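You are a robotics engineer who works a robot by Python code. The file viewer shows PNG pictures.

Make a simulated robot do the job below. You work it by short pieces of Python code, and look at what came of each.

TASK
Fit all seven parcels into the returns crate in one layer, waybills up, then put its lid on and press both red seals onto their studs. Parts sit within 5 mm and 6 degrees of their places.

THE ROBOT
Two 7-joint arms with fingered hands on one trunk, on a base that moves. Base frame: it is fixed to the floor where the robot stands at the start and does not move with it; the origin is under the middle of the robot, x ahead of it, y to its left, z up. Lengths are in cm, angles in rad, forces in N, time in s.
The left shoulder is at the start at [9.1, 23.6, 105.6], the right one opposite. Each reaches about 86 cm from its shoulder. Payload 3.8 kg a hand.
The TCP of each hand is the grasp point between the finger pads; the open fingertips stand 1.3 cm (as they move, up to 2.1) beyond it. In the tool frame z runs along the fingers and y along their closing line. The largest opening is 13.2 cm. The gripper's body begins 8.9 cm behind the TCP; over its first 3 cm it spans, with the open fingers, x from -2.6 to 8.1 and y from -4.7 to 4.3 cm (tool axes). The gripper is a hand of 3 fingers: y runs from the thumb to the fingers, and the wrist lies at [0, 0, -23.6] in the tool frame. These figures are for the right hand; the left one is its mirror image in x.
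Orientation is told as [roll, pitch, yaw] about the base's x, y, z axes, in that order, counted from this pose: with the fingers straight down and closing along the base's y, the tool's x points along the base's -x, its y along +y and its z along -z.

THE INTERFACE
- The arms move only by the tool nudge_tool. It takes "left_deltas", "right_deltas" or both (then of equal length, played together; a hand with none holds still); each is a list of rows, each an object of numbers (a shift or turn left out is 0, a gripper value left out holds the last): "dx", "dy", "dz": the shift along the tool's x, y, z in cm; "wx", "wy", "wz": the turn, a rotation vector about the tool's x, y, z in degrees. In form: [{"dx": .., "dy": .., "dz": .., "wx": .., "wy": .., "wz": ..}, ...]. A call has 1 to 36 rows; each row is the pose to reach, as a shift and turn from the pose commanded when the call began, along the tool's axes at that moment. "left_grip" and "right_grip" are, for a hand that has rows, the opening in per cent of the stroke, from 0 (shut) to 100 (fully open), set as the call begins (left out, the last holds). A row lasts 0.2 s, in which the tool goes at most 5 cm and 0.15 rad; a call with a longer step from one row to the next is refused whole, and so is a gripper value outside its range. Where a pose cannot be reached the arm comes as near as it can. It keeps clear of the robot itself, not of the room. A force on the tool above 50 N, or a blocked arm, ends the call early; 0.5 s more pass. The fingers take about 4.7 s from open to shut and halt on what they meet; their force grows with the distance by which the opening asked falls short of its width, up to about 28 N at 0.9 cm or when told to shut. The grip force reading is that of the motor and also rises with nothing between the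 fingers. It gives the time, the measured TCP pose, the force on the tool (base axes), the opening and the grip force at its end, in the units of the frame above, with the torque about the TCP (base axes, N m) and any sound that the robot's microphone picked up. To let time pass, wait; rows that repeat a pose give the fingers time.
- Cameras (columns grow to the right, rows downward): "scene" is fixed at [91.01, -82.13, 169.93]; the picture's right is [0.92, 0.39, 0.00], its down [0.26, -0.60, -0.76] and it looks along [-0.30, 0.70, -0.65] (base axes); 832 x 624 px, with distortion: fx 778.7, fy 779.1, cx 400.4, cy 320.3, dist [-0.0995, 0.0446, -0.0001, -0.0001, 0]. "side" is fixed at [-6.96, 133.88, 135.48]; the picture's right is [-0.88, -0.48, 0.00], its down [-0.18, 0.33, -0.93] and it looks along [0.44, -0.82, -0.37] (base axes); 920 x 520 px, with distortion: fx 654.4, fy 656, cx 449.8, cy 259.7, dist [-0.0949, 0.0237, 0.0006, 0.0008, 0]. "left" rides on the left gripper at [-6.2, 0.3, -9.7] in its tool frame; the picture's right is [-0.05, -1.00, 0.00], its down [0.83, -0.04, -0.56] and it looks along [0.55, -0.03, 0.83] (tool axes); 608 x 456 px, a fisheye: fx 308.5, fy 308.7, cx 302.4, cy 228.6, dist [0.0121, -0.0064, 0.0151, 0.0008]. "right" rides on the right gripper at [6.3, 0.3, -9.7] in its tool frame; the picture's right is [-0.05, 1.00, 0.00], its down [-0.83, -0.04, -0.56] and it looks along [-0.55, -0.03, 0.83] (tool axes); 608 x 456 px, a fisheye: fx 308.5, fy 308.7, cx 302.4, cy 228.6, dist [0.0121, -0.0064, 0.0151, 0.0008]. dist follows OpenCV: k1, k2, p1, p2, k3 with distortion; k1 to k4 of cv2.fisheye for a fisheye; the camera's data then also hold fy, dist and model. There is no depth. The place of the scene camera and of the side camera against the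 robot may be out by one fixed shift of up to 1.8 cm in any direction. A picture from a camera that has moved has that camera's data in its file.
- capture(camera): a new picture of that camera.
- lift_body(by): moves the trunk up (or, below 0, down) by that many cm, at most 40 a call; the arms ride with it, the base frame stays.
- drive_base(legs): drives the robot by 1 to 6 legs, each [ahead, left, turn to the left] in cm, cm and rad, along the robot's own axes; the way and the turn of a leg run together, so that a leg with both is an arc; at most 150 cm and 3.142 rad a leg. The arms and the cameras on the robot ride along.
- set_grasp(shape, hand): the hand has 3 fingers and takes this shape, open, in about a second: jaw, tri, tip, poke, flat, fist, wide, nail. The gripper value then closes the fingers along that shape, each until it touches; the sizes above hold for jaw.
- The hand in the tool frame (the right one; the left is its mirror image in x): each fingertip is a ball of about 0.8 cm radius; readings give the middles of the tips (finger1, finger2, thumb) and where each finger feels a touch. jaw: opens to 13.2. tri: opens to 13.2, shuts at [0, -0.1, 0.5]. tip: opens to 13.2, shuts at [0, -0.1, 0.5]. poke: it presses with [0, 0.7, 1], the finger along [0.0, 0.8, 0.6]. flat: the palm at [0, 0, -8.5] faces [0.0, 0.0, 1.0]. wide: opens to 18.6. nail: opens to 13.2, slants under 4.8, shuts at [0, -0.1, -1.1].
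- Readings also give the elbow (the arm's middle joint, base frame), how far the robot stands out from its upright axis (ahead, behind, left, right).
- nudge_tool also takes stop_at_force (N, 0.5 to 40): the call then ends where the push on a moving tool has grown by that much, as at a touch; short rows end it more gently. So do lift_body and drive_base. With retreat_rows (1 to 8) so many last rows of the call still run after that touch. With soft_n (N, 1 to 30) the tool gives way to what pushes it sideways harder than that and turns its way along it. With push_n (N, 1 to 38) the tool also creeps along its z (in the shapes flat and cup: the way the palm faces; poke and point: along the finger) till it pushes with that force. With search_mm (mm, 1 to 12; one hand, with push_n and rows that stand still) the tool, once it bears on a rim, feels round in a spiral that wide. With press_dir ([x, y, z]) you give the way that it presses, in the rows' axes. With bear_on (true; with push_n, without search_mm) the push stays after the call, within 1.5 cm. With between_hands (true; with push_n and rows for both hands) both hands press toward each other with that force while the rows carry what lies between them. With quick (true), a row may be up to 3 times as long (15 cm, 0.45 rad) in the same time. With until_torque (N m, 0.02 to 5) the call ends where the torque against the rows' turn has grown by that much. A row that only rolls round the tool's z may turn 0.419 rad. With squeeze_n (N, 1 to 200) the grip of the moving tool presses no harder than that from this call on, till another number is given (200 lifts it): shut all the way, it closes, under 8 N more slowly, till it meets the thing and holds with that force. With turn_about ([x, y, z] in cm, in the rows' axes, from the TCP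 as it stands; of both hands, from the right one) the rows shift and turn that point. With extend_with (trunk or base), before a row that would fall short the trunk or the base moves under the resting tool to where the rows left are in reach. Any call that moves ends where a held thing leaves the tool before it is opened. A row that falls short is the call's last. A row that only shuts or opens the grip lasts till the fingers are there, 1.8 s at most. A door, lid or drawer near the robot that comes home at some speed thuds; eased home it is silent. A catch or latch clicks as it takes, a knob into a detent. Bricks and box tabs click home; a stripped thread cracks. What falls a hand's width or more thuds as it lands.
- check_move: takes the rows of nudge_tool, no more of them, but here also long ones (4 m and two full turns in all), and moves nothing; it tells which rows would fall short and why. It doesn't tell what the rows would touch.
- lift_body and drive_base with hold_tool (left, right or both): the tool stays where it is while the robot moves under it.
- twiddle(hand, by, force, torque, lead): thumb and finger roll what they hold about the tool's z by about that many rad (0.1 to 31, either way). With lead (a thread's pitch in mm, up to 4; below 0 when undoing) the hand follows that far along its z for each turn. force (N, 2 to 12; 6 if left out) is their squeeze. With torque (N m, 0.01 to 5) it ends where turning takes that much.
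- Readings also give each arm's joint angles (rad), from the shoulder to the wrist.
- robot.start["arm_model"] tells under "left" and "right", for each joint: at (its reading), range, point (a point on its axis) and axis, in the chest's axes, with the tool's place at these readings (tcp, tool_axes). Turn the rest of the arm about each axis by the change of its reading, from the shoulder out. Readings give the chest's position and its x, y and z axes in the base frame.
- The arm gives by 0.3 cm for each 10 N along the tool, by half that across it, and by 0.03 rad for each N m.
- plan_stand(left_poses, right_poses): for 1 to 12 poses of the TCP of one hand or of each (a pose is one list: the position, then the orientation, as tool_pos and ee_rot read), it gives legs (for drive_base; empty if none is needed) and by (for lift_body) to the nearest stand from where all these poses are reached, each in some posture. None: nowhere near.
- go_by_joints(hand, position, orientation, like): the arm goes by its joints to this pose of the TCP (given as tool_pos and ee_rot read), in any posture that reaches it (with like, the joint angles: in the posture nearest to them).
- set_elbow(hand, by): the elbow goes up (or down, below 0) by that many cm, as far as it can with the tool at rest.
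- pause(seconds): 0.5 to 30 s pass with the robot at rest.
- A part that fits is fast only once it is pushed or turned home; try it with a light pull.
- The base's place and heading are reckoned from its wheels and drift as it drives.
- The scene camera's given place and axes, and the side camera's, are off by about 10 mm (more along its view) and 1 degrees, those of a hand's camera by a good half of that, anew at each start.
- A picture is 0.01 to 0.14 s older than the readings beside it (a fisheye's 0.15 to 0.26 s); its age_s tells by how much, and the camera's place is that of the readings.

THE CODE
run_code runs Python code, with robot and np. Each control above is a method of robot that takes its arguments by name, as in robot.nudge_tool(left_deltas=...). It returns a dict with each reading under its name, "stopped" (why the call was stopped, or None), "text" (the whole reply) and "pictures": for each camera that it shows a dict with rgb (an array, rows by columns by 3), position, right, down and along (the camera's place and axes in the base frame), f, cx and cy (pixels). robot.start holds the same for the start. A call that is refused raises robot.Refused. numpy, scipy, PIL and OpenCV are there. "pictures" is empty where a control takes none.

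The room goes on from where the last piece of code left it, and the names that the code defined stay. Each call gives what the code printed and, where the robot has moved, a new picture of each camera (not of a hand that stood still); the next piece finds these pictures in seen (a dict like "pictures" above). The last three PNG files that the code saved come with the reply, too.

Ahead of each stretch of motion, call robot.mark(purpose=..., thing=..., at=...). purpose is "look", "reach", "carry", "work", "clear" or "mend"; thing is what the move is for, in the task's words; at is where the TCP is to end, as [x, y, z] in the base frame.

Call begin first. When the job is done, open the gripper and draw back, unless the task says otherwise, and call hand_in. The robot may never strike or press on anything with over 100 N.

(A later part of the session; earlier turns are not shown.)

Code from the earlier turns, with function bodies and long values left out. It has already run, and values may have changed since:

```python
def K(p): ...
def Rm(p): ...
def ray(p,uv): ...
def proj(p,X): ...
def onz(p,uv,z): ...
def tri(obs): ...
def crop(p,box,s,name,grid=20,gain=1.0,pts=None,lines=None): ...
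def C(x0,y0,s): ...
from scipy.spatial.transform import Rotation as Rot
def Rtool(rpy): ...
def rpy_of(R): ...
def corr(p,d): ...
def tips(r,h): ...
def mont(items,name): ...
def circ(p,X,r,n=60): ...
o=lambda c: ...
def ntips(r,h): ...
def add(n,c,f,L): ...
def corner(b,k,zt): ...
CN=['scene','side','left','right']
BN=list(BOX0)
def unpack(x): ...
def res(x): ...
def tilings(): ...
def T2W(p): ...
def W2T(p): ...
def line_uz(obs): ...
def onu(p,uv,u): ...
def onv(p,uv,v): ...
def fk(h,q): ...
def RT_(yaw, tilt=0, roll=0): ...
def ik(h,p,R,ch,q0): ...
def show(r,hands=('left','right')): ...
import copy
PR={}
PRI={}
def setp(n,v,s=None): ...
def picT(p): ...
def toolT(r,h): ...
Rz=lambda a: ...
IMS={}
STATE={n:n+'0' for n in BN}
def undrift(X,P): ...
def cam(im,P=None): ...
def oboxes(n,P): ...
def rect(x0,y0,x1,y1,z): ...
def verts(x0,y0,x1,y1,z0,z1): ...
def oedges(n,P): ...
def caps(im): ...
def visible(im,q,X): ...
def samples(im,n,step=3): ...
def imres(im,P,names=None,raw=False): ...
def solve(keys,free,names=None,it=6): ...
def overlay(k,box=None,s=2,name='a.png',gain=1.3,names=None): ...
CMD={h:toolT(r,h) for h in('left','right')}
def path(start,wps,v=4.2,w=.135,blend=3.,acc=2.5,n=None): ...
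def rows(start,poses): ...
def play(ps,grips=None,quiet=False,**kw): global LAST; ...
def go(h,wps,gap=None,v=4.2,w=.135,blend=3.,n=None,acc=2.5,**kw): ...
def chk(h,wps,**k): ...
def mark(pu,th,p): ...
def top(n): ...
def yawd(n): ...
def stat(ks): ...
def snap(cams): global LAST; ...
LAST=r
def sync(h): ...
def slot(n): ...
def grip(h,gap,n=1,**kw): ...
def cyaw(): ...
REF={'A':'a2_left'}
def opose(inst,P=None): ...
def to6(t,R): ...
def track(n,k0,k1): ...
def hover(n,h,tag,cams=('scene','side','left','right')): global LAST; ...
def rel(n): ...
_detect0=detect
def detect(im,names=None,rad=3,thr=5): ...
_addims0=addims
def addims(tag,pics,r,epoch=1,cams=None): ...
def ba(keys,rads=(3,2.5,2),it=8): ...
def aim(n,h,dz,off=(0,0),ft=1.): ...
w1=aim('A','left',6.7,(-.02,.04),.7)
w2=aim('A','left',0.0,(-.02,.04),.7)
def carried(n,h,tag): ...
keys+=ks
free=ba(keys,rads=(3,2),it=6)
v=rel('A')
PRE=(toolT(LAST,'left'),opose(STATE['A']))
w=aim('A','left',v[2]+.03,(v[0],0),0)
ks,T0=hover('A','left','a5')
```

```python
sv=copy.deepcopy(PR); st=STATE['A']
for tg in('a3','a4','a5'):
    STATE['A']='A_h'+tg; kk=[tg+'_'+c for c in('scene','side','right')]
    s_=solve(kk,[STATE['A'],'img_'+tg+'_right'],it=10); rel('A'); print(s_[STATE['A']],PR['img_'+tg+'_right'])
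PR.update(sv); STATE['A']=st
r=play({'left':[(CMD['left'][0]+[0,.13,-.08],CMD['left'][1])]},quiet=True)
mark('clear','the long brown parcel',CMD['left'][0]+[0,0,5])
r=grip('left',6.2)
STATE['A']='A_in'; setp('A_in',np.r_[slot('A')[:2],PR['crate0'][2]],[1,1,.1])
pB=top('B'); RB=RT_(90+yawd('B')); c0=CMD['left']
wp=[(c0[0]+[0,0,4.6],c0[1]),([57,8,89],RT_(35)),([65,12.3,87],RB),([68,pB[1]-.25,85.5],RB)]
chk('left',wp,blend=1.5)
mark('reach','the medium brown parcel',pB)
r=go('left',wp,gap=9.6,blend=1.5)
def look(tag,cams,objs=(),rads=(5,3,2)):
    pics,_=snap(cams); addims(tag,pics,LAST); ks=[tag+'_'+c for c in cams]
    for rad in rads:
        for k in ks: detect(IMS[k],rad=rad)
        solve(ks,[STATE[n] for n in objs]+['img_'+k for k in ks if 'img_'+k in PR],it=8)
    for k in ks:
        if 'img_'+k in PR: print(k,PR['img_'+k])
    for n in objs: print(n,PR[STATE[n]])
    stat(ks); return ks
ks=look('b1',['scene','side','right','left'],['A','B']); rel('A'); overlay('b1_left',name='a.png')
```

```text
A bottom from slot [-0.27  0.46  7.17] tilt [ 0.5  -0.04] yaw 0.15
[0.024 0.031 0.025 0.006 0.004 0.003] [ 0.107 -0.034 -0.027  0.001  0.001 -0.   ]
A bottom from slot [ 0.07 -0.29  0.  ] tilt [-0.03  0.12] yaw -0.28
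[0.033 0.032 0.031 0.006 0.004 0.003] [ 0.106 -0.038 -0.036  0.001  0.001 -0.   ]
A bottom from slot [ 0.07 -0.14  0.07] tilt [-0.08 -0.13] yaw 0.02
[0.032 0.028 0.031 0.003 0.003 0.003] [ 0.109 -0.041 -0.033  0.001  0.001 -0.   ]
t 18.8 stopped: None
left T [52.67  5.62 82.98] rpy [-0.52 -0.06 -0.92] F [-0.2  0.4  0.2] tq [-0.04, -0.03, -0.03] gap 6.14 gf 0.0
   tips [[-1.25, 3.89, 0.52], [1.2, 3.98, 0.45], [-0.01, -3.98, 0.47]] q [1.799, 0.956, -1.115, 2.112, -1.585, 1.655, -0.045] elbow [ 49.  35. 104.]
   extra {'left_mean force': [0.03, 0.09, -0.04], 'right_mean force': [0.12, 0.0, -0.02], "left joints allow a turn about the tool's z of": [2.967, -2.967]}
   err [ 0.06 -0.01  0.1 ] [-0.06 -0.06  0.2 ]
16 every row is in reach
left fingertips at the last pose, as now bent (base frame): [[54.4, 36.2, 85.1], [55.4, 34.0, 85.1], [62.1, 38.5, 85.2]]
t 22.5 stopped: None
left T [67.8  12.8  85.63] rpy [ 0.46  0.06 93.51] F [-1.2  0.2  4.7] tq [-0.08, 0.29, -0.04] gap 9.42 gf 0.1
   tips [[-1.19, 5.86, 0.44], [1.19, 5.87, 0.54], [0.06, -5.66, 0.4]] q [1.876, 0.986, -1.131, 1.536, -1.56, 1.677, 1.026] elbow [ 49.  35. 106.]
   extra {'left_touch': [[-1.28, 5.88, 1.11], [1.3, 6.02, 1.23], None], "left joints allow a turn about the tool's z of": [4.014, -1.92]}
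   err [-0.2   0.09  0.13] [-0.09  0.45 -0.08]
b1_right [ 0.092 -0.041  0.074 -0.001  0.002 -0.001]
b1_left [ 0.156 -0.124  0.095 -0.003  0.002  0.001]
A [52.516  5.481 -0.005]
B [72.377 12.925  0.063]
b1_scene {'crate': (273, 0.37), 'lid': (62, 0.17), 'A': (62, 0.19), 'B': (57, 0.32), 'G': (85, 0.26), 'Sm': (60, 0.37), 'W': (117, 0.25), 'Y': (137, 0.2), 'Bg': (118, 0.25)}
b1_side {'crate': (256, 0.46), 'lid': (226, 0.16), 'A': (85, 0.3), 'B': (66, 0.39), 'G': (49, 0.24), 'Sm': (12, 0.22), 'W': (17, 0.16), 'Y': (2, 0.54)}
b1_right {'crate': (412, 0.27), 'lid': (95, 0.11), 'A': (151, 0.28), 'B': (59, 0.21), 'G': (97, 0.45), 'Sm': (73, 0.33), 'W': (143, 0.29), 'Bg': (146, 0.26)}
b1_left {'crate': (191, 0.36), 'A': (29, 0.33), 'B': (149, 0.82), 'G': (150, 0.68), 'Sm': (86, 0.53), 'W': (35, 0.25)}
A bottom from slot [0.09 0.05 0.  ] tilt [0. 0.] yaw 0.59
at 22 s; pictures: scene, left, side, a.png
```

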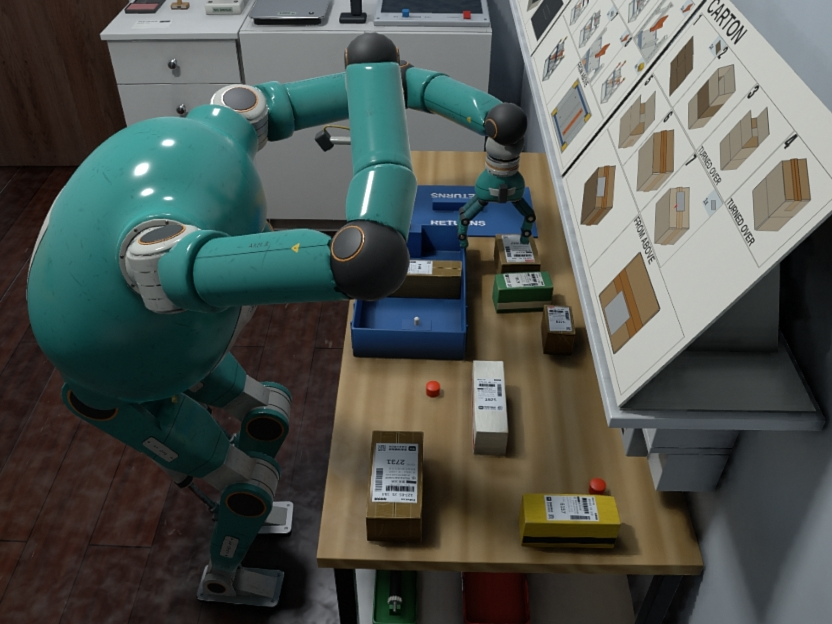

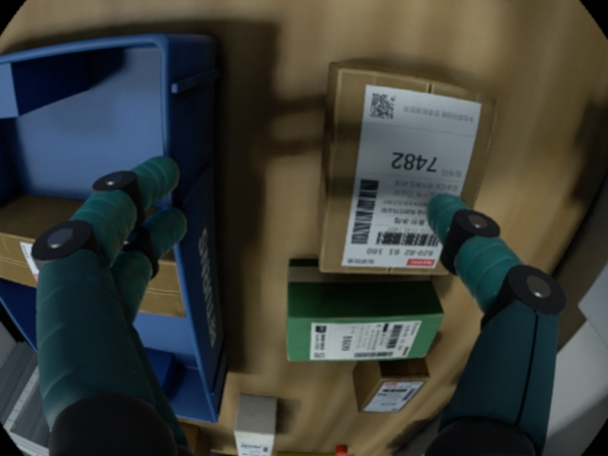

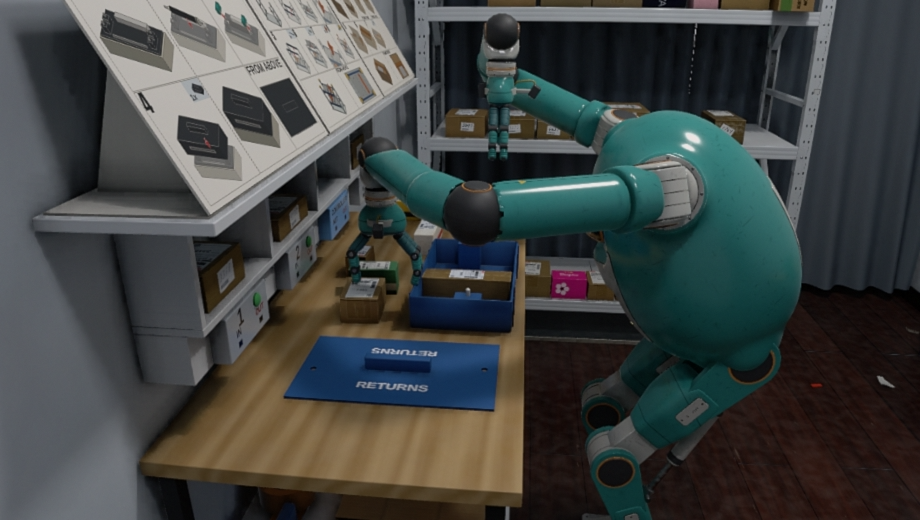

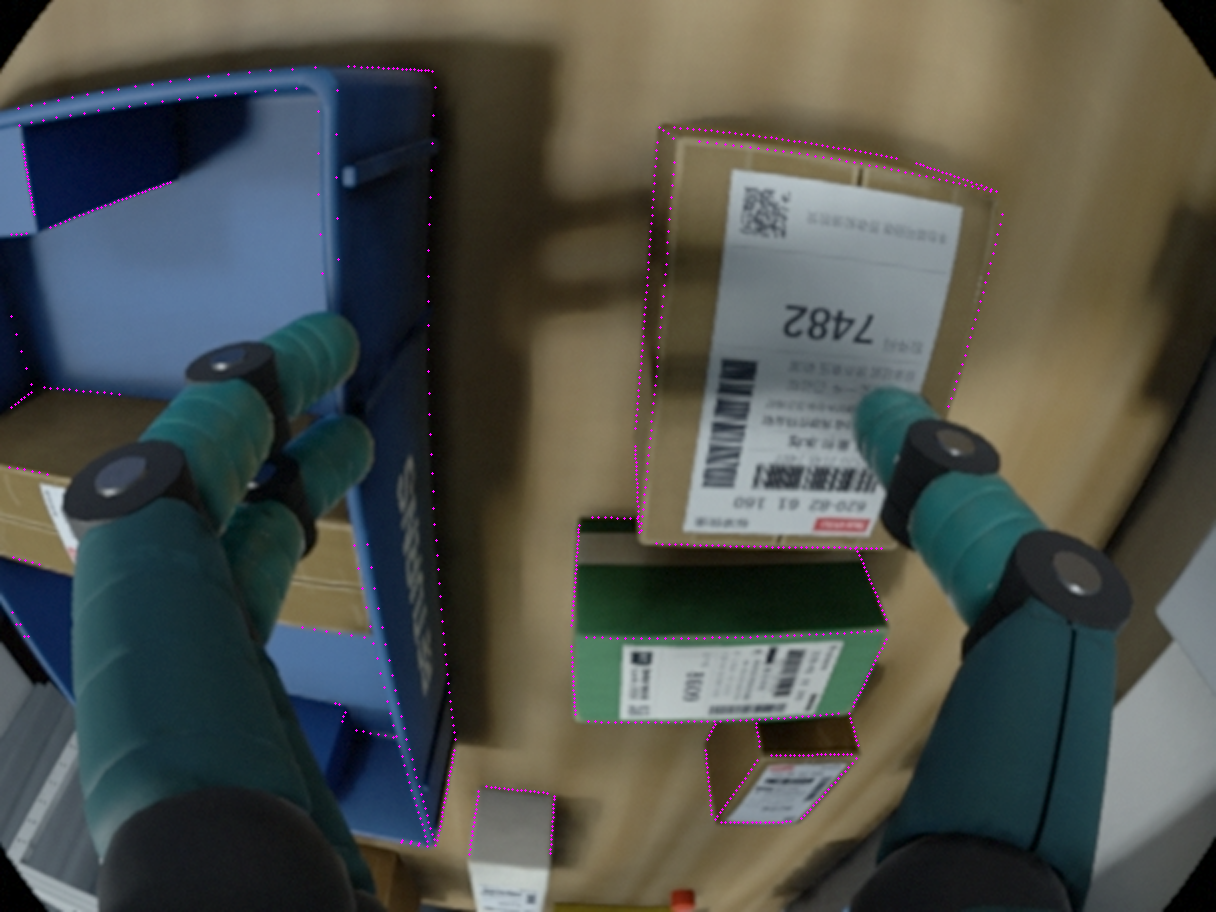

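```python
def hand_sph(h,gap):
    sx=1 if h=='right' else -1; y=gap/2+.85; L=[]
    for x,s in((1.2,1),(-1.2,1),(0,-1)):
        o=min(2.2,max(.2,(13.2-gap)*.3))
        ch=[(x,s*y,.5,.83),(x,s*(y+o*.5),-1.3,1.),(x,s*(y+o*.85),-4.,1.2),(x,s*3.3,-8.7,1.3)]
        for a,b in zip(ch[:-1],ch[1:]):
            for t in(0,.33,.66): L.append(np.array(a)*(1-t)+np.array(b)*t)
    nf=len(L)
    L+=[(0,yy,z,2.9) for yy in(-1.9,0,1.9) for z in(-11,-13)]+[(0,0,z,3.4) for z in(-16,-18.5,-21)]+[(0,0,-23.6,3.6),(6.9*sx,0,-10.6,1.8),(-3*sx,0,-11.5,1.3)]
    return np.array(L,float),nf
ROOM={'shelf':([71.9,-60.7,113.8],[93,70,115.6]),'cubby':([81.6,-47.3,87.0],[93,57.3,110.5]),'table':([40.3,-53.3,75],[93,61.7,78.06])}
def sdb(X,lo,hi):
    d=np.maximum(np.array(lo)-X,X-np.array(hi)); return np.linalg.norm(np.maximum(d,0),axis=-1)+np.minimum(d.max(-1),0)
def clear(h,poses,gap,held=None,gap0=None,lim=2.5):
    ps=[CMD[h]]+list(poses); out={}; gap0=LAST[h+'_finger_gap'] if gap0 is None else gap0
    if held:
        t,R=opose(STATE[held]); t0,R0_=CMD[h]; E=oedges(held,PR); Hs=((E[:,0,None]+np.linspace(0,1,25)[:,None]*(E[:,1]-E[:,0])[:,None]).reshape(-1,3)@R.T+t-t0)@R0_
    o='left' if h=='right' else 'right'; to,Ro=toolT(LAST,o); so,_=hand_sph(o,LAST[o+'_finger_gap']); wo=to+Ro@[0,0,-23.6]; eo=W2T(LAST[o+'_elbow'])
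    so=np.vstack([np.c_[so[:,:3]@Ro.T+to,so[:,3]],np.c_[wo+np.linspace(0,1,10)[:,None]*(eo-wo),np.linspace(3.6,4.8,10)]])
    for i in range(len(ps)-1):
        for s in(.25,.5,.75,1):
            t=ps[i][0]*(1-s)+ps[i+1][0]*s; R=Rot.from_rotvec(s*Rot.from_matrix(ps[i+1][1]@ps[i][1].T).as_rotvec()).as_matrix()@ps[i][1]
            g=gap0+np.clip(gap-gap0,-.56*(i+s),.56*(i+s)); sp,nf=hand_sph(h,g); X=sp[:,:3]@R.T+t; parts={'fing':(X[:nf],sp[:nf,3]),'hand':(X[nf:],sp[nf:,3])}
            if held: parts['held']=(Hs@R.T+t,np.zeros(len(Hs)))
            for pn,(X,rr) in parts.items():
                ds={k:(sdb(X,*b)-rr).min() for k,b in ROOM.items()}
                ds['otherarm']=(np.linalg.norm(X[:,None]-so[None,:,:3],axis=-1)-rr[:,None]-so[None,:,3]).min()
                for n,inst in STATE.items():
                    if n==held: continue
                    tt,RR=opose(inst); ds[n]=min((sdb((X-tt)@RR,*b)-rr).min() for b in oboxes(n,PR))
                tt,RR=opose(STATE['crate']); ds['stud']=min((sdb((X-tt)@RR,[-1.3*q-.36,14.35*q-.36,6],[-1.3*q+.36,14.35*q+.36,8.1])-rr).min() for q in(1,-1))
                for k,p in SEAL.items(): ds[k]=(sdb(X-p,[-1.1,-1.1,0],[1.1,1.1,1.6])-rr).min()
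                for k,d in ds.items():
                    if d<out.get((pn,k),(lim,))[0]: out[(pn,k)]=(round(float(d),2),i+s)
    print(len(poses),'rows; clearances',out); return out
SEAL={'seal1':np.array([56.4,-20.95,78.06]),'seal2':np.array([80.25,-40.3,78.06])}
keys+=['b1_left','b1_side']
free=ba(keys,rads=(3,2),it=6)
for n in ['cam_left','img_b1_left','size_B','B0','size_G','G0','size_Sm','Sm0','zt','crate0']: print(n,PR[n])
pB=top('B'); RB=RT_(90+yawd('B')); g=pB+[0,0,-.2]
p=path(CMD['left'],[([69.3,12.8,85.9],RB),([pB[0],pB[1],85.3],RB),(g,RB)],v=2,blend=.8)
clear('left',p,9.6)
```

```text
cam_left [-0.128  0.515  0.143 -0.004  0.007 -0.004]
img_b1_left [ 0.129 -0.097  0.088 -0.002  0.002  0.001]
size_B [ 7.444 10.049  5.211]
B0 [72.353 12.987  0.062]
size_G [10.007  4.733  5.628]
G0 [72.637  2.354  0.102]
size_Sm [4.716 7.27  4.882]
Sm0 [78.041 -7.618 -0.051]
zt [78.06]
crate0 [52.368  2.843 -0.014]
5 rows; clearances {('fing', 'crate'): (-0.24, 0.25), ('fing', 'B'): (0.95, 0.25), ('hand', 'shelf'): (1.16, 2.25), ('fing', 'cubby'): (1.49, 4)}
at 22 s; pictures: none, as the robot has not moved
```

```python
mark('reach','the medium brown parcel',g)
p=path(CMD['left'],[([69.2,12.8,85.85],RB),([pB[0]-.1,pB[1],85.1],RB),(g,RB)],v=1.8,blend=.8)
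r=play({'left':p},{'left':9.3})
ks=look('b2',['scene','side','left'],['B']); overlay('b2_left',name='a.png'); REF['B']='b2_left'
```

```text
t 24.0 stopped: None
left T [71.92 12.82 85.09] rpy [ 2.92  0.4  93.22] F [-0.4  3.2 36.7] tq [-0.77, 2.12, -0.31] gap 9.79 gf 0.1
   tips [[-1.22, 6.0, 0.24], [1.19, 6.3, 0.29], [0.04, -5.49, 0.44]] q [1.908, 0.866, -1.15, 1.236, -1.567, 1.698, 0.841] elbow [ 50.  32. 106.]
   extra {'left_touch': [[-1.18, 6.08, 0.82], [1.3, 6.44, 0.91], None], "left joints allow a turn about the tool's z of": [3.84, -2.094]}
   err [-0.43 -0.17  2.02] [-0.57  2.89 -0.34]
b2_left [ 0.11  -0.098  0.035  0.005  0.003  0.002]
B [72.317 12.84   0.061]
b2_scene {'crate': (41, 1.16), 'lid': (66, 0.2), 'A': (26, 1.21), 'B': (59, 0.45), 'G': (85, 0.26), 'Sm': (61, 0.52), 'W': (116, 0.24), 'Y': (136, 0.21), 'Bg': (118, 0.25)}
b2_side {'crate': (52, 1.18), 'lid': (226, 0.16), 'A': (48, 1.28), 'B': (72, 0.52), 'G': (34, 0.34), 'Sm': (23, 0.42), 'W': (20, 0.16), 'Y': (13, 0.52)}
b2_left {'crate': (42, 1.02), 'A': (2, 0.37), 'B': (173, 0.54), 'G': (134, 0.42), 'Sm': (84, 0.45), 'W': (46, 0.27)}
at 24 s; pictures: scene, left, side, a.png
```

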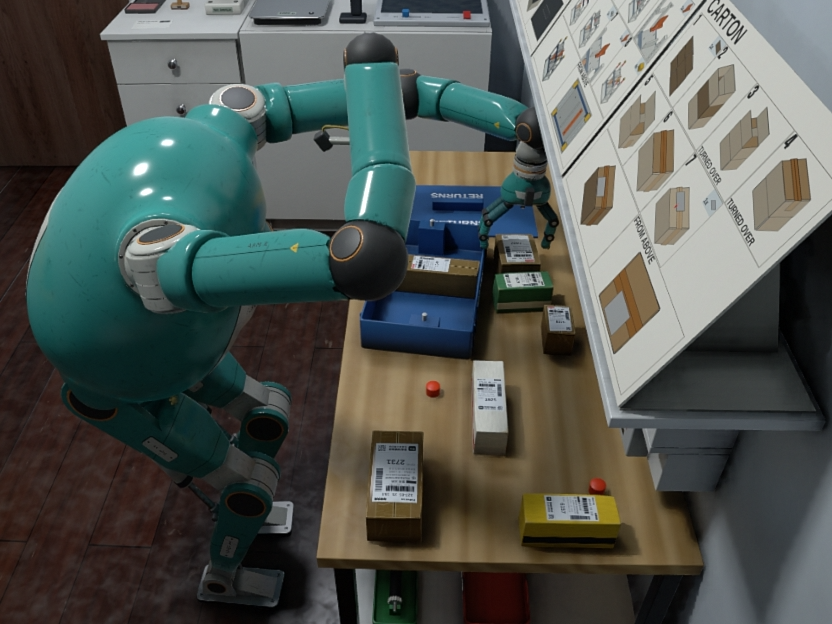

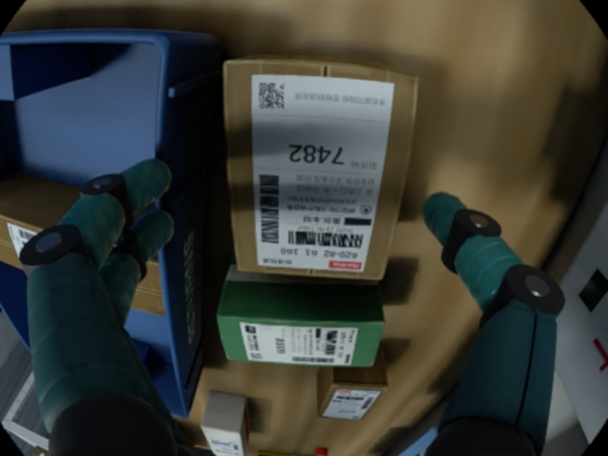

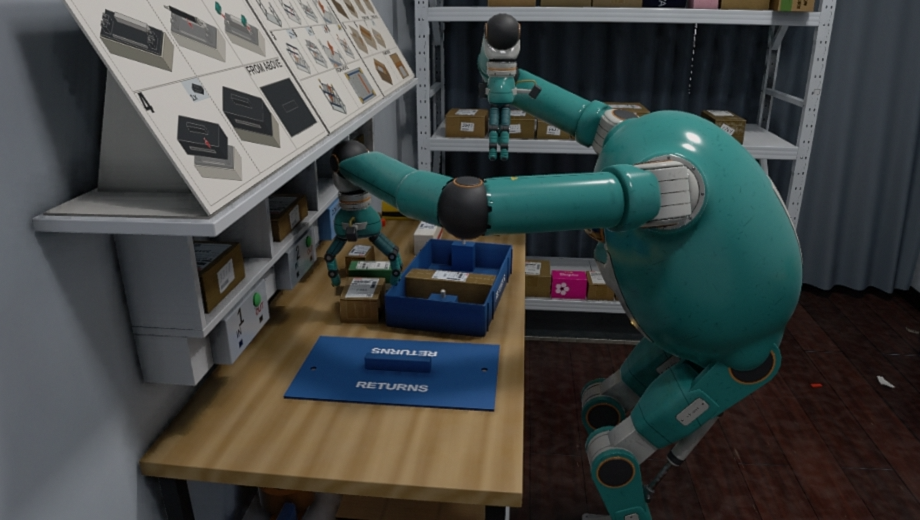

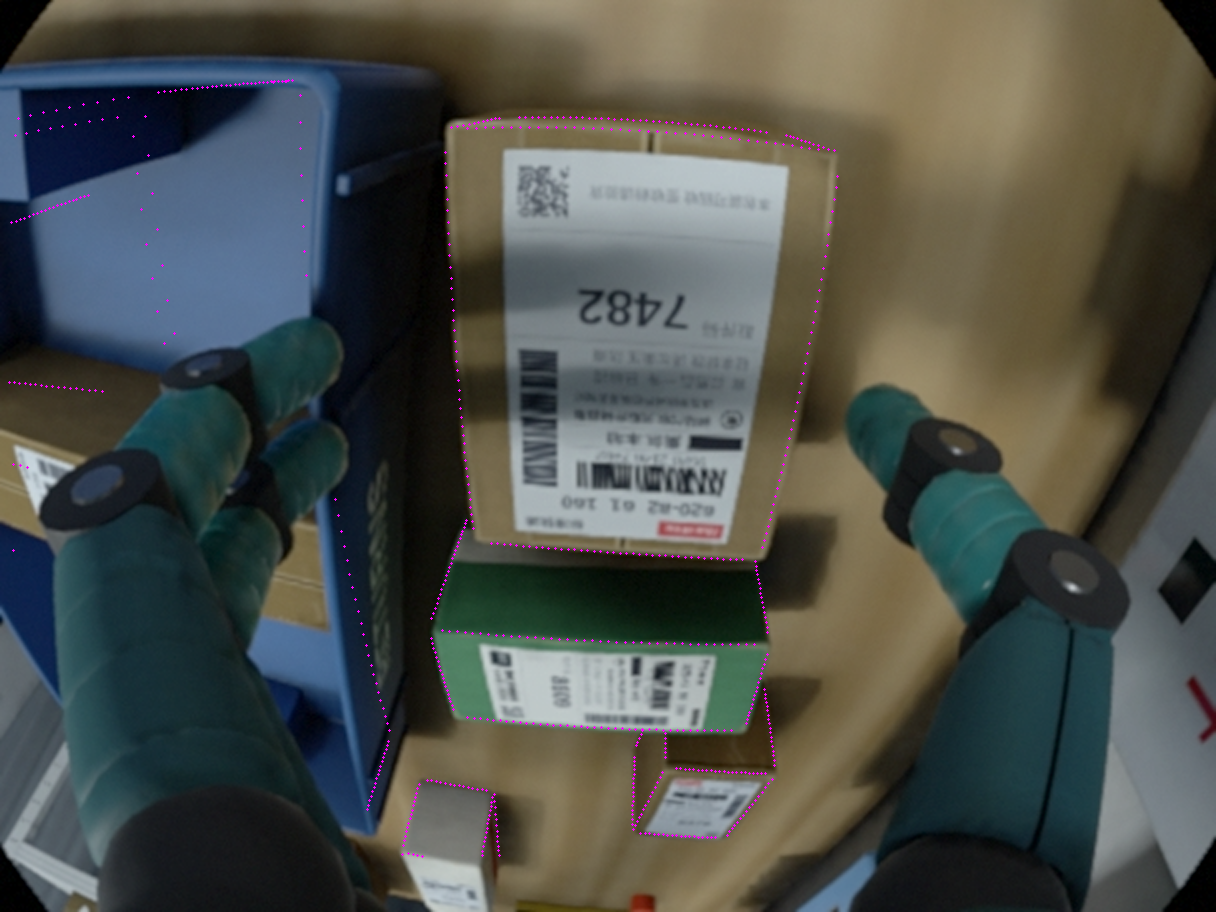

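```python
mark('mend','the returns crate',[68,12.7,86.5])
p=path(CMD['left'],[([72.25,12.95,85.3],RB)],v=1.5)
p+=path(p[-1],[([68.05,12.72,85.35],RB)],v=1.)
p+=path(p[-1],[([68.05,12.72,86.5],RB)],v=1.)
r=play({'left':p})
pics,_=snap(['scene','side','right','left']); addims('b3',pics,LAST)
overlay('b3_right',(270,40,608,320),4,name='b.png')
```

```text
t 26.9 stopped: None
left T [67.98 12.61 86.59] rpy [-0.11  0.11 93.56] F [-0.2  0.3 -0.3] tq [0.0, -0.02, -0.01] gap 9.08 gf 0.0
   tips [[-1.22, 5.46, 0.52], [1.17, 5.51, 0.57], [0.04, -5.49, 0.44]] q [1.885, 0.988, -1.119, 1.539, -1.562, 1.691, 1.031] elbow [ 49.  36. 107.]
   extra {"left joints allow a turn about the tool's z of": [4.014, -1.92]}
   err [-0.07 -0.11  0.09] [-0.11 -0.12  0.01]
at 27 s; pictures: scene, left, side, b.png
```

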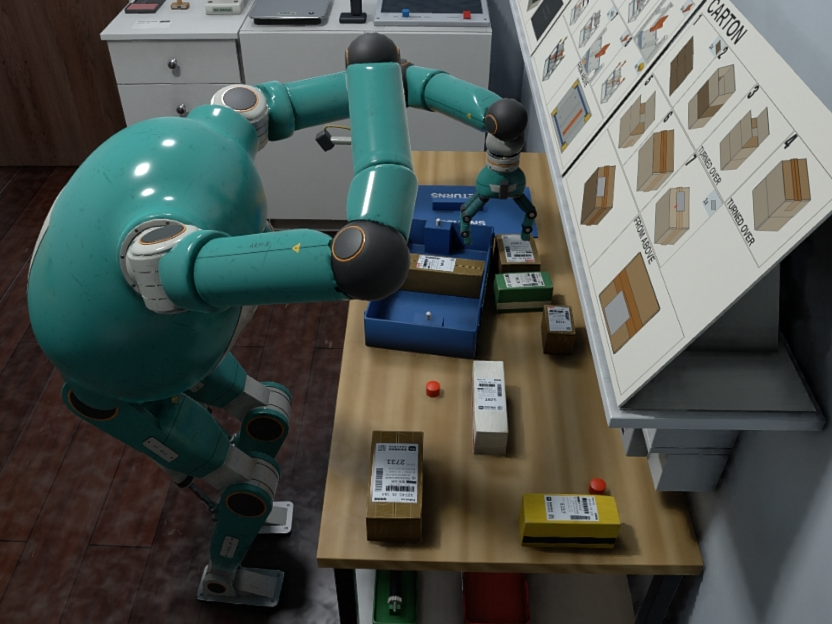

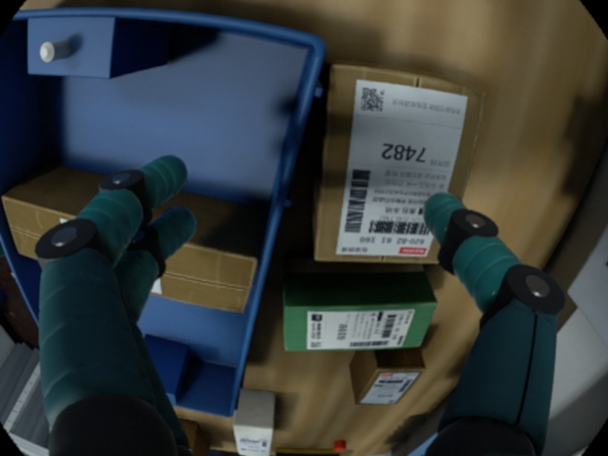

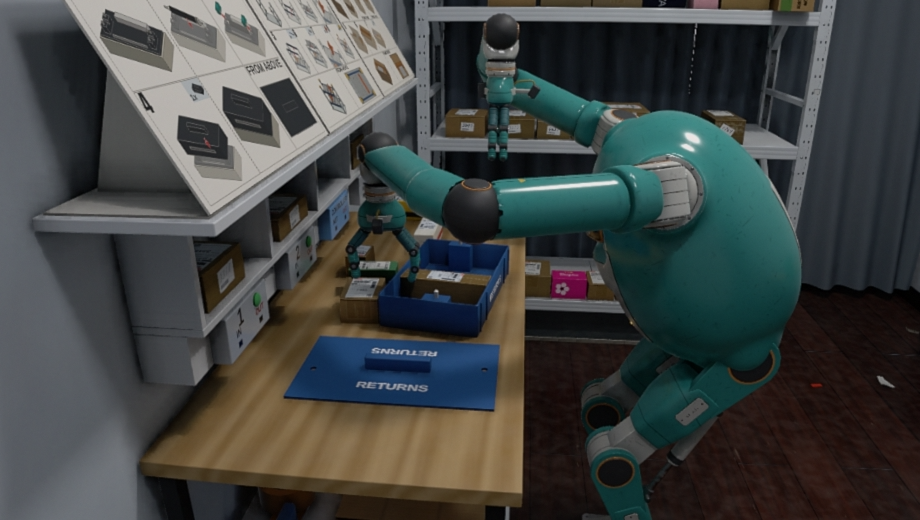

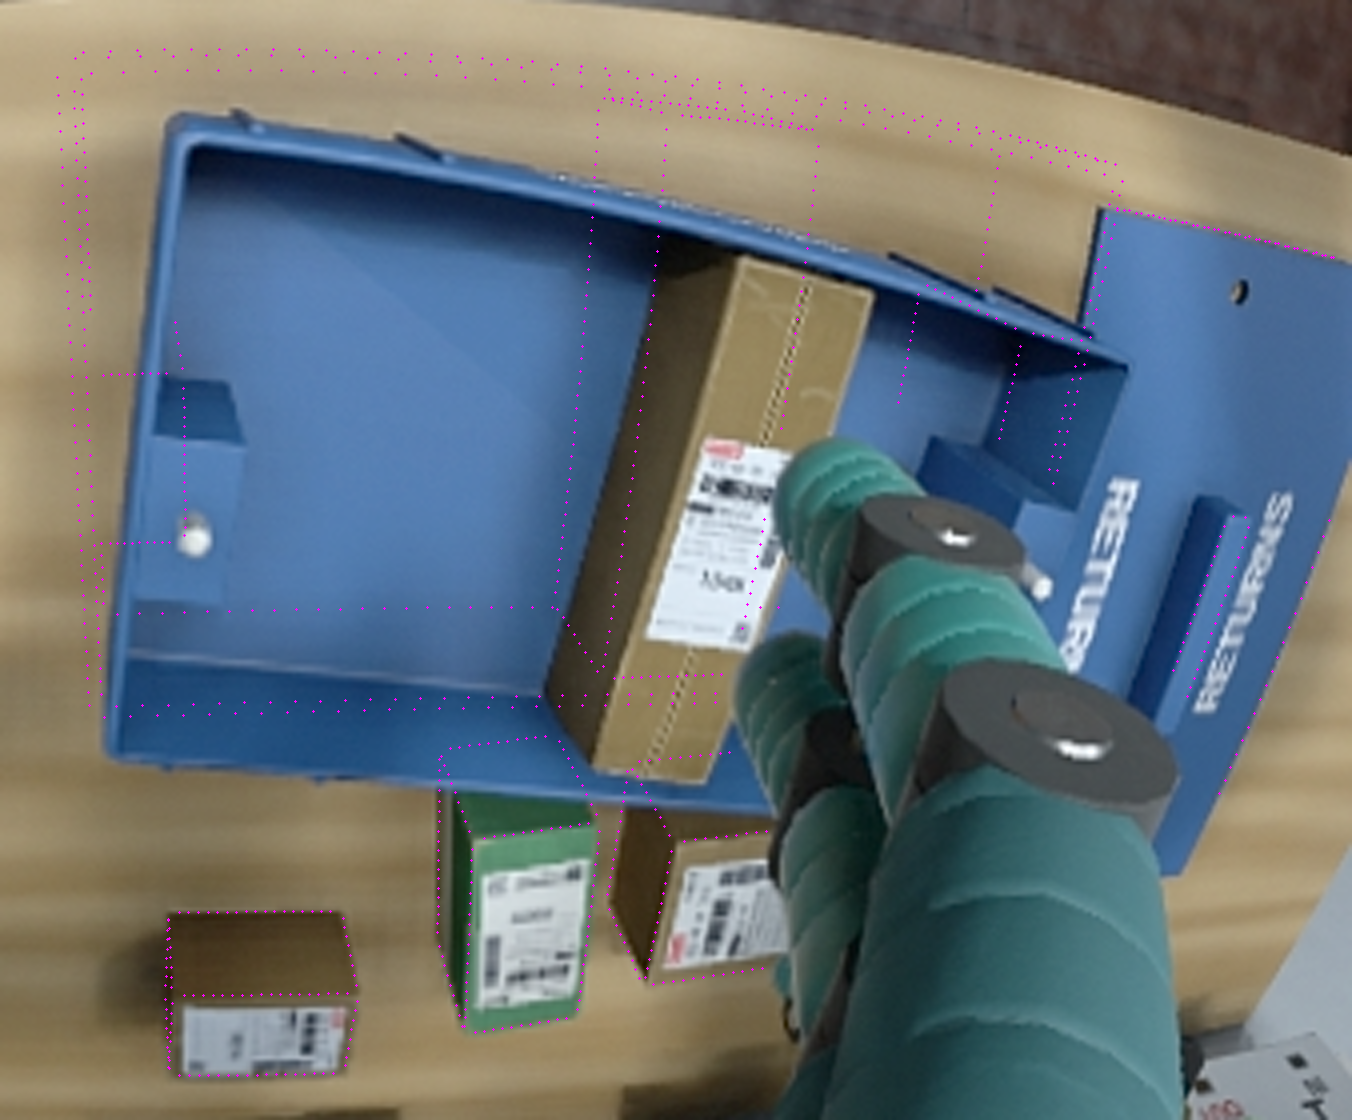

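```python
CNT=[0]
def newcrate(v=None):
    CNT[0]+=1; old=PR[STATE['crate']].copy(); v=old if v is None else np.array(v,float); d=v[2]-old[2]
    STATE['crate']=f'crate{CNT[0]}'; setp(STATE['crate'],v,[1,1,.1])
    for n in STATE:
        if '_in' in STATE[n]:
            a=PR[STATE[n]]; STATE[n]=f'{n}_in{CNT[0]}'; setp(STATE[n],np.r_[v[:2]+Rz(d)[:2,:2]@(a[:2]-old[:2]),a[2]+d],[.3,.3,.03])
f=C(270,40,4); s=onz(cam(IMS['b3_right']),[f(194,541),f(1041,588)],85.8); print(s)
d=s[1]-s[0]; newcrate(np.r_[s.mean(0)[:2],np.arctan2(d[1],d[0])-np.arctan2(14.35,-1.3)])
STATE['B']='B1'; setp('B1',PR['B0'],[1,1,.1])
ks=look('b3',['scene','side','right','left'],['crate','A','B'],rads=(5,4,3,2)); rel('A'); print(PR['crate0'],PR['B0'])
overlay('b3_left',name='a.png')
def cpt(p,inst=None): t,R=opose(inst or STATE['crate']); return t+R@np.array(p,float)
rim=PR['zt'][0]+PR['size_crate'][2]; hz=PR['size_crate'][2]-.3
R1=RT_(90+cyaw()); R2=RT_(90+np.degrees(PR['crate0'][2]))
a0=cpt([-1.2,10.3,hz+2.6]); a1=cpt([-1.5,10.3,hz]); a2=cpt([-2.5,10.3,hz]); a3=cpt([-2.5,10.3,hz],'crate0')
p1=path(CMD['left'],[(cpt([2,10.3,hz+2.8]),R1),(a0,R1),(a1,R1)],v=2.5,blend=1); clear('left',p1,9.1); print(a1,a3)
```

```text
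[[ 55.438 -10.135  85.8  ]
 [ 57.102  18.597  85.8  ]]
b3_right [ 0.033  0.043 -0.016 -0.001  0.001  0.   ]
b3_left [-0.036 -0.152 -0.047 -0.001  0.003 -0.001]
crate [56.23   4.241 -0.147]
A [56.702  6.827 -0.142]
B [72.351 12.974  0.058]
b3_scene {'crate': (329, 0.41), 'lid': (46, 0.17), 'A': (82, 0.21), 'B': (55, 0.27), 'G': (81, 0.26), 'Sm': (61, 0.5), 'W': (115, 0.25), 'Y': (136, 0.21), 'Bg': (117, 0.25)}
b3_side {'crate': (280, 0.35), 'lid': (226, 0.16), 'A': (59, 0.29), 'B': (56, 0.38), 'G': (31, 0.25), 'Sm': (20, 0.23), 'W': (20, 0.16), 'Y': (2, 0.57)}
b3_right {'crate': (378, 0.28), 'lid': (101, 0.13), 'A': (132, 0.17), 'B': (46, 0.15), 'G': (76, 0.44), 'Sm': (70, 0.31), 'W': (142, 0.3), 'Bg': (145, 0.25)}
b3_left {'crate': (302, 0.38), 'A': (100, 0.54), 'B': (149, 0.44), 'G': (126, 0.65), 'Sm': (89, 0.46), 'W': (46, 0.22), 'Bg': (4, 0.73)}
A bottom from slot [0.09 0.03 0.  ] tilt [0. 0.] yaw 0.3
[52.368  2.843 -0.014] [72.317 12.84   0.061]
8 rows; clearances {('fing', 'B'): (1.91, 0.25), ('hand', 'shelf'): (1.89, 0.25), ('fing', 'crate'): (0.97, 8), ('fing', 'stud'): (1.93, 4)}
[56.254 14.649 84.296] [50.017 13.178 84.296]
at 27 s; pictures: a.png
```

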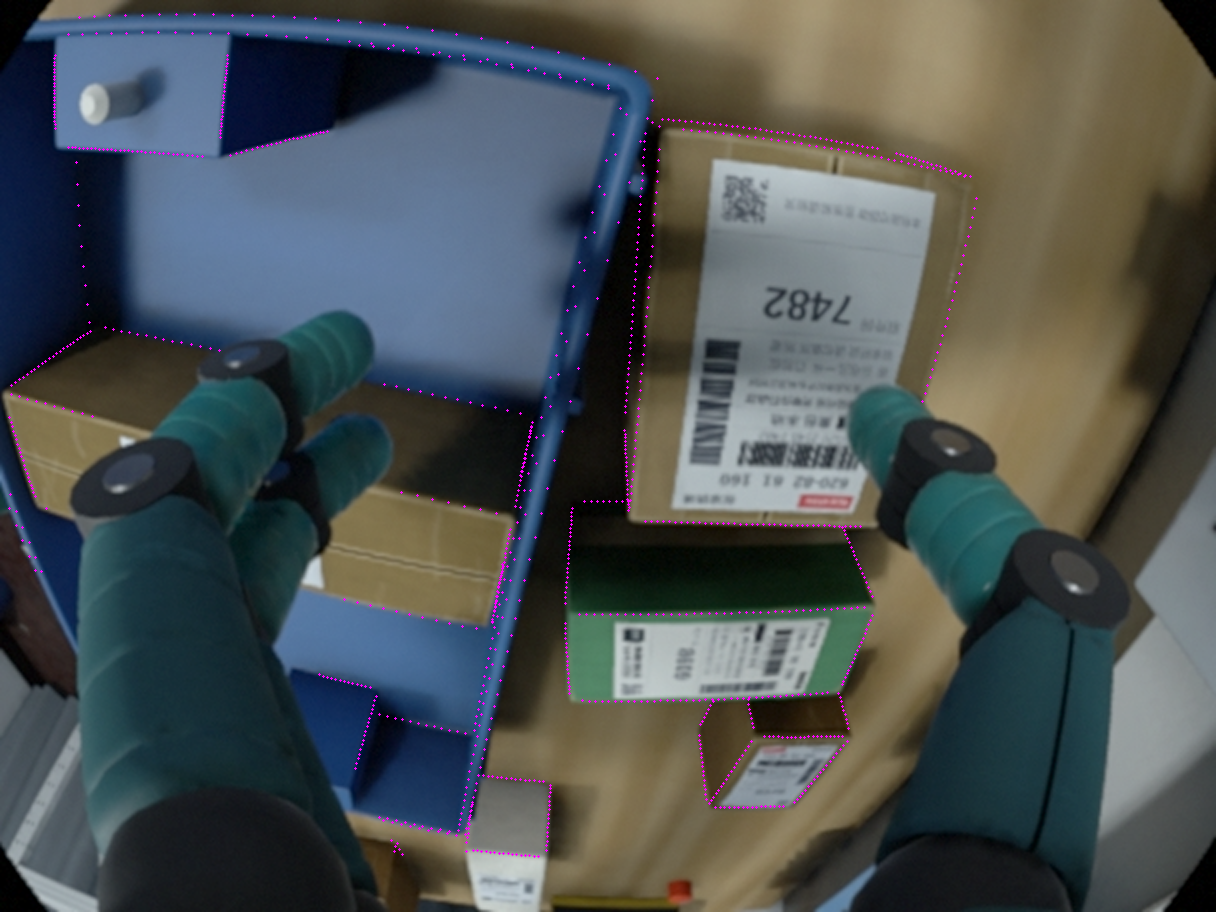

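```python
rv=7.7
a0=cpt([-1.2,rv,hz+2.6]); a1=cpt([-1.6,rv,hz-.1]); a2=cpt([-2.5,rv,hz-.1]); a3=a2+[-5.2,-1.3,0]
p=path(CMD['left'],[(cpt([2,rv,hz+2.8]),R1),(a0,R1),(a1,R1)],v=2.5,blend=1); c=clear('left',p,9.1)
if min(v[0] for v in c.values())>.4:
    p+=path(p[-1],[(a2,R1),(a3,R2)],v=.9,blend=.3)
    mark('mend','the returns crate',a3)
    r=play({'left':p})
    f_=snap(['right'])[0]; addims('b4',f_,LAST); overlay('b4_right',(270,40,608,320),4,name='b.png',names=['G'])
```

```text
8 rows; clearances {('fing', 'B'): (1.91, 0.25), ('hand', 'shelf'): (1.89, 0.25), ('fing', 'A'): (0.66, 8), ('fing', 'crate'): (0.84, 8)}
t 30.6 stopped: None
left T [49.66 11.03 84.13] rpy [ 0.17 -0.11 89.04] F [2.3 1.5 0.1] tq [-0.03, 0.06, -0.04] gap 9.35 gf 0.1
   tips [[-1.22, 5.46, 0.52], [1.24, 5.43, 0.62], [0.04, -5.49, 0.44]] q [1.768, 1.15, -1.079, 2.283, -1.52, 1.637, 1.513] elbow [ 46.  40. 106.]
   extra {'left_touch': [None, [1.26, 6.43, -0.37], None], "left joints allow a turn about the tool's z of": [4.538, -1.396]}
   err [-0.03  0.1  -0.07] [ 0.12  0.17 -0.13]
at 31 s; pictures: scene, left, side, b.png
```

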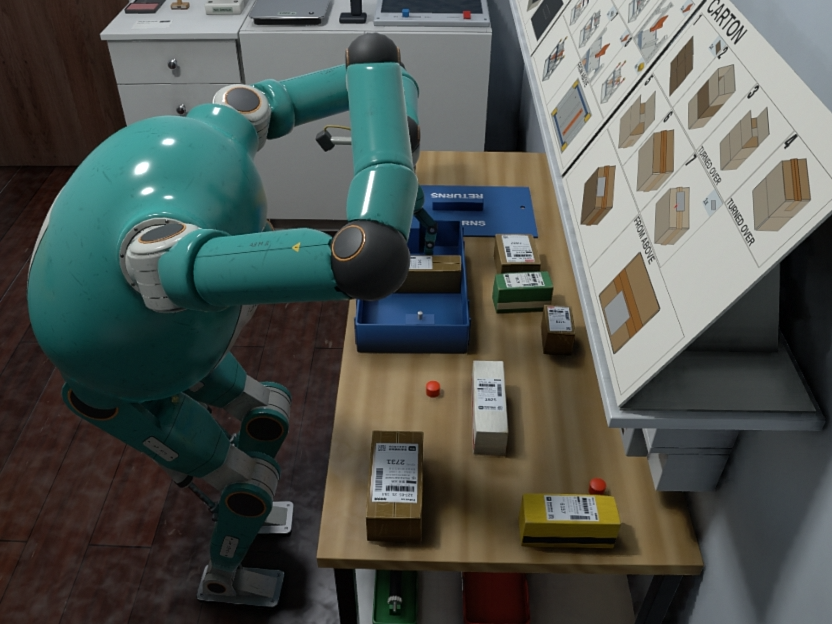

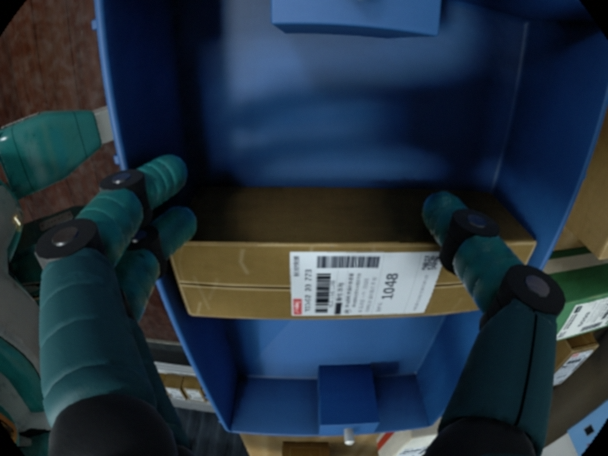

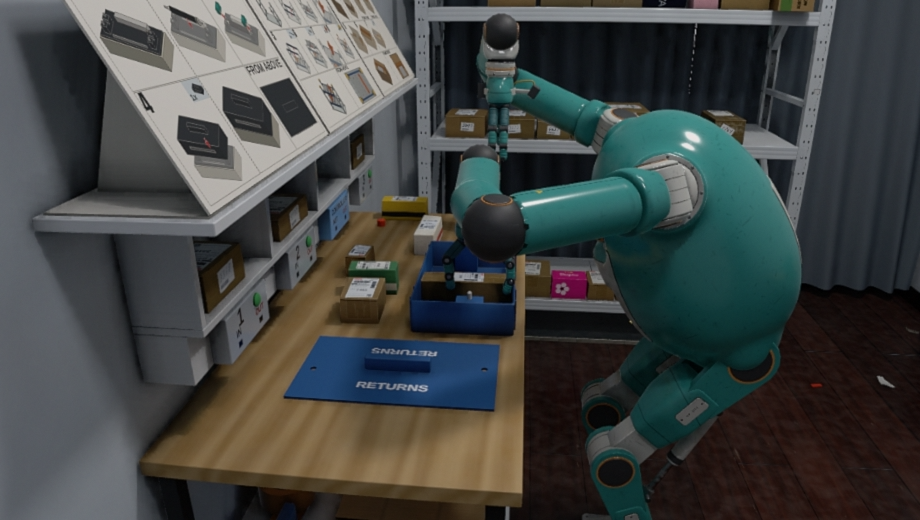

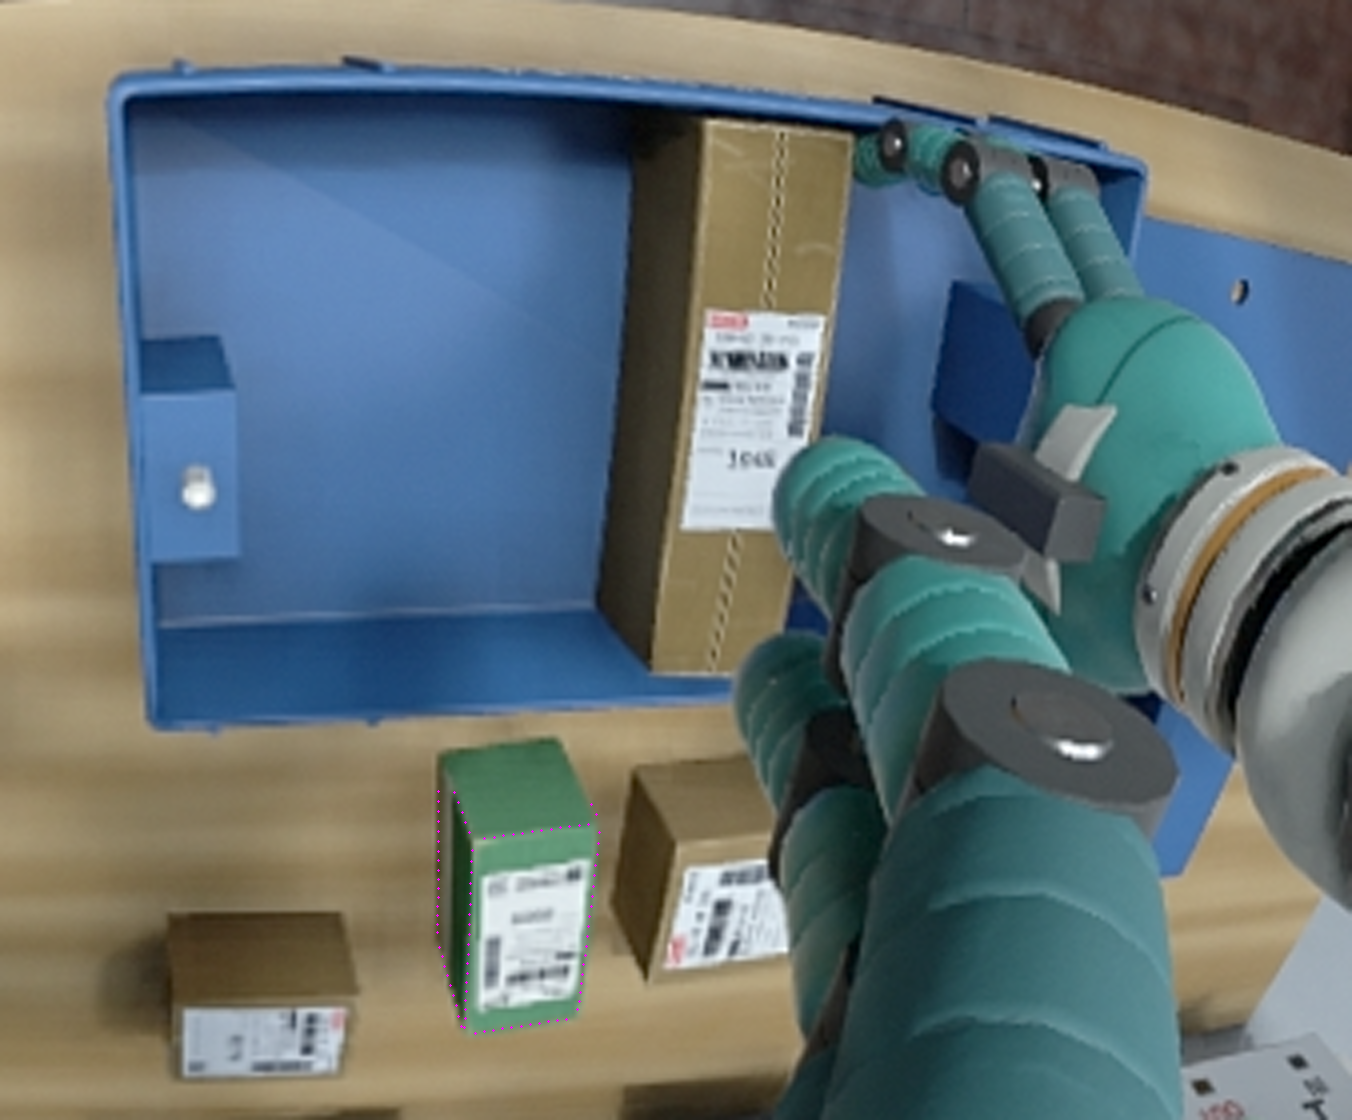

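```python
f=C(270,40,4); s=onz(cam(IMS['b4_right']),[f(108,75),f(1148,162),f(147,731)],rim); print(s)
d=s[1]-s[0]; newcrate(np.r_[(s[1]+s[2])[:2]/2,np.arctan2(d[1],d[0])-np.pi/2])
ks=look('b4',['scene','side','right','left'],['crate','A'],rads=(5,4,3,2)); rel('A')
keys+=['b4_left','b4_right','b3_left','b3_right','b3_scene','b3_side']
free=ba(keys,rads=(3,2),it=5); rel('A')
for n in ['cam_left','cam_right','size_crate','cin','size_B','B1',STATE['crate']]: print(n,PR[n])
pB=top('B'); RB=RT_(90+yawd('B')); g=pB+[0,.05,-.12]; c0=CMD['left']
p=path(c0,[(c0[0]+[1.2,.3,1.2],c0[1]),([54,12,87.6],c0[1]),([66.5,12.8,87.3],RB),([69,12.9,86.3],RB),([pB[0]-.1,pB[1],85.0],RB),(g,RB)],v=2.8,blend=.8)
c=clear('left',p,9.6)
```

```text
[[ 43.028 -11.862  84.596]
 [ 42.698  20.062  84.596]
 [ 62.312 -11.634  84.596]]
b4_right [-0.077 -0.03  -0.061 -0.    -0.002  0.001]
b4_left [ 0.021 -0.047 -0.074  0.002  0.004 -0.002]
crate [52.453  4.247  0.017]
A [52.41   6.807  0.03 ]
b4_scene {'crate': (277, 0.35), 'lid': (95, 0.19), 'A': (57, 0.17), 'B': (63, 0.25), 'G': (87, 0.26), 'Sm': (62, 0.5), 'W': (116, 0.27), 'Y': (136, 0.21), 'Bg': (117, 0.26)}
b4_side {'crate': (224, 0.44), 'lid': (226, 0.17), 'A': (57, 0.31), 'B': (70, 0.26), 'G': (60, 0.26), 'Sm': (33, 0.4), 'W': (44, 0.22), 'Y': (55, 0.27)}
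b4_right {'crate': (331, 0.3), 'lid': (31, 0.16), 'A': (138, 0.23), 'B': (62, 0.23), 'G': (96, 0.4), 'Sm': (73, 0.22), 'W': (143, 0.32), 'Bg': (146, 0.25)}
b4_left {'crate': (275, 0.28), 'A': (102, 0.25), 'B': (10, 0.32), 'G': (40, 0.49), 'Sm': (38, 0.84)}
A bottom from slot [-0.   -0.04  0.  ] tilt [0. 0.] yaw 0.76
A bottom from slot [ 0.   -0.04  0.  ] tilt [0. 0.] yaw 0.75
cam_left [-0.125  0.518  0.153 -0.004  0.007 -0.003]
cam_right [-0.233  0.829 -0.065  0.007 -0.007 -0.   ]
size_crate [19.187 32.178  6.521]
cin [ 0.378  0.447  2.483 13.124  1.298]
size_B [ 7.447 10.038  5.225]
B1 [72.361 13.017  0.061]
crate2 [52.48   4.259  0.017]
11 rows; clearances {('fing', 'crate'): (-0.06, 0.25), ('fing', 'A'): (0.03, 0.25), ('fing', 'B'): (0.75, 9.5), ('hand', 'shelf'): (1.1, 8.75), ('fing', 'cubby'): (1.48, 11)}
at 31 s; pictures: none, as the robot has not moved
```

```python
w0=(c0[0]+[.8,.7,.9],c0[1])
p=[w0]+path(w0,[([52.5,12.3,87.6],c0[1]),([66.5,12.8,87.3],RB),([69,12.9,86.2],RB),([pB[0]-.1,pB[1],85.0],RB),(g,RB)],v=2.4,blend=.8,acc=2.2)
c=clear('left',p,9.6)
mark('reach','the medium brown parcel',g)
r=play({'left':p},{'left':9.6})
ks=look('b5',['scene','side','right','left'],['B','crate','A']); rel('A'); overlay('b5_left',name='a.png'); REF['B']='b5_left'
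```

```text
13 rows; clearances {('fing', 'crate'): (-0.04, 0.25), ('fing', 'A'): (0.16, 0.25), ('fing', 'B'): (0.74, 11.5), ('hand', 'shelf'): (1.15, 10.75), ('fing', 'cubby'): (1.48, 13)}
t 33.7 stopped: None
left T [72.41 13.03 83.22] rpy [-0.06  0.17 93.56] F [0.3 0.1 0.2] tq [0.02, 0.0, 0.0] gap 9.7 gf 0.1
   tips [[-1.16, 5.58, 0.49], [1.24, 5.71, 0.57], [-0.03, -5.67, 0.47]] q [1.868, 0.89, -1.147, 1.307, -1.623, 1.639, 0.881] elbow [ 50.  33. 105.]
   extra {"left joints allow a turn about the tool's z of": [3.84, -2.094]}
   err [ 0.05 -0.04  0.04] [-0.17 -0.07  0.07]
b5_right [ 0.006  0.067 -0.003 -0.001  0.     0.001]
b5_left [ 0.068  0.005 -0.027 -0.003  0.004  0.   ]
B [72.377 13.033  0.065]
crate [52.442  4.288  0.021]
A [52.475  6.877  0.036]
b5_scene {'crate': (279, 0.28), 'lid': (71, 0.2), 'A': (58, 0.38), 'B': (53, 0.23), 'G': (86, 0.26), 'Sm': (61, 0.53), 'W': (114, 0.27), 'Y': (138, 0.21), 'Bg': (114, 0.26)}
b5_side {'crate': (265, 0.44), 'lid': (226, 0.16), 'A': (78, 0.32), 'B': (68, 0.35), 'G': (28, 0.23), 'Sm': (8, 0.16), 'W': (20, 0.25), 'Y': (8, 0.07)}
b5_right {'crate': (414, 0.27), 'lid': (84, 0.13), 'A': (144, 0.23), 'B': (57, 0.2), 'G': (98, 0.35), 'Sm': (74, 0.23), 'W': (143, 0.31), 'Bg': (145, 0.23)}
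b5_left {'crate': (51, 0.98), 'A': (20, 0.23), 'B': (128, 0.43), 'G': (137, 0.67), 'Sm': (63, 0.49), 'W': (28, 0.19)}
A bottom from slot [ 0.09 -0.01  0.  ] tilt [0. 0.] yaw 0.84
at 34 s; pictures: scene, left, side, a.png
```

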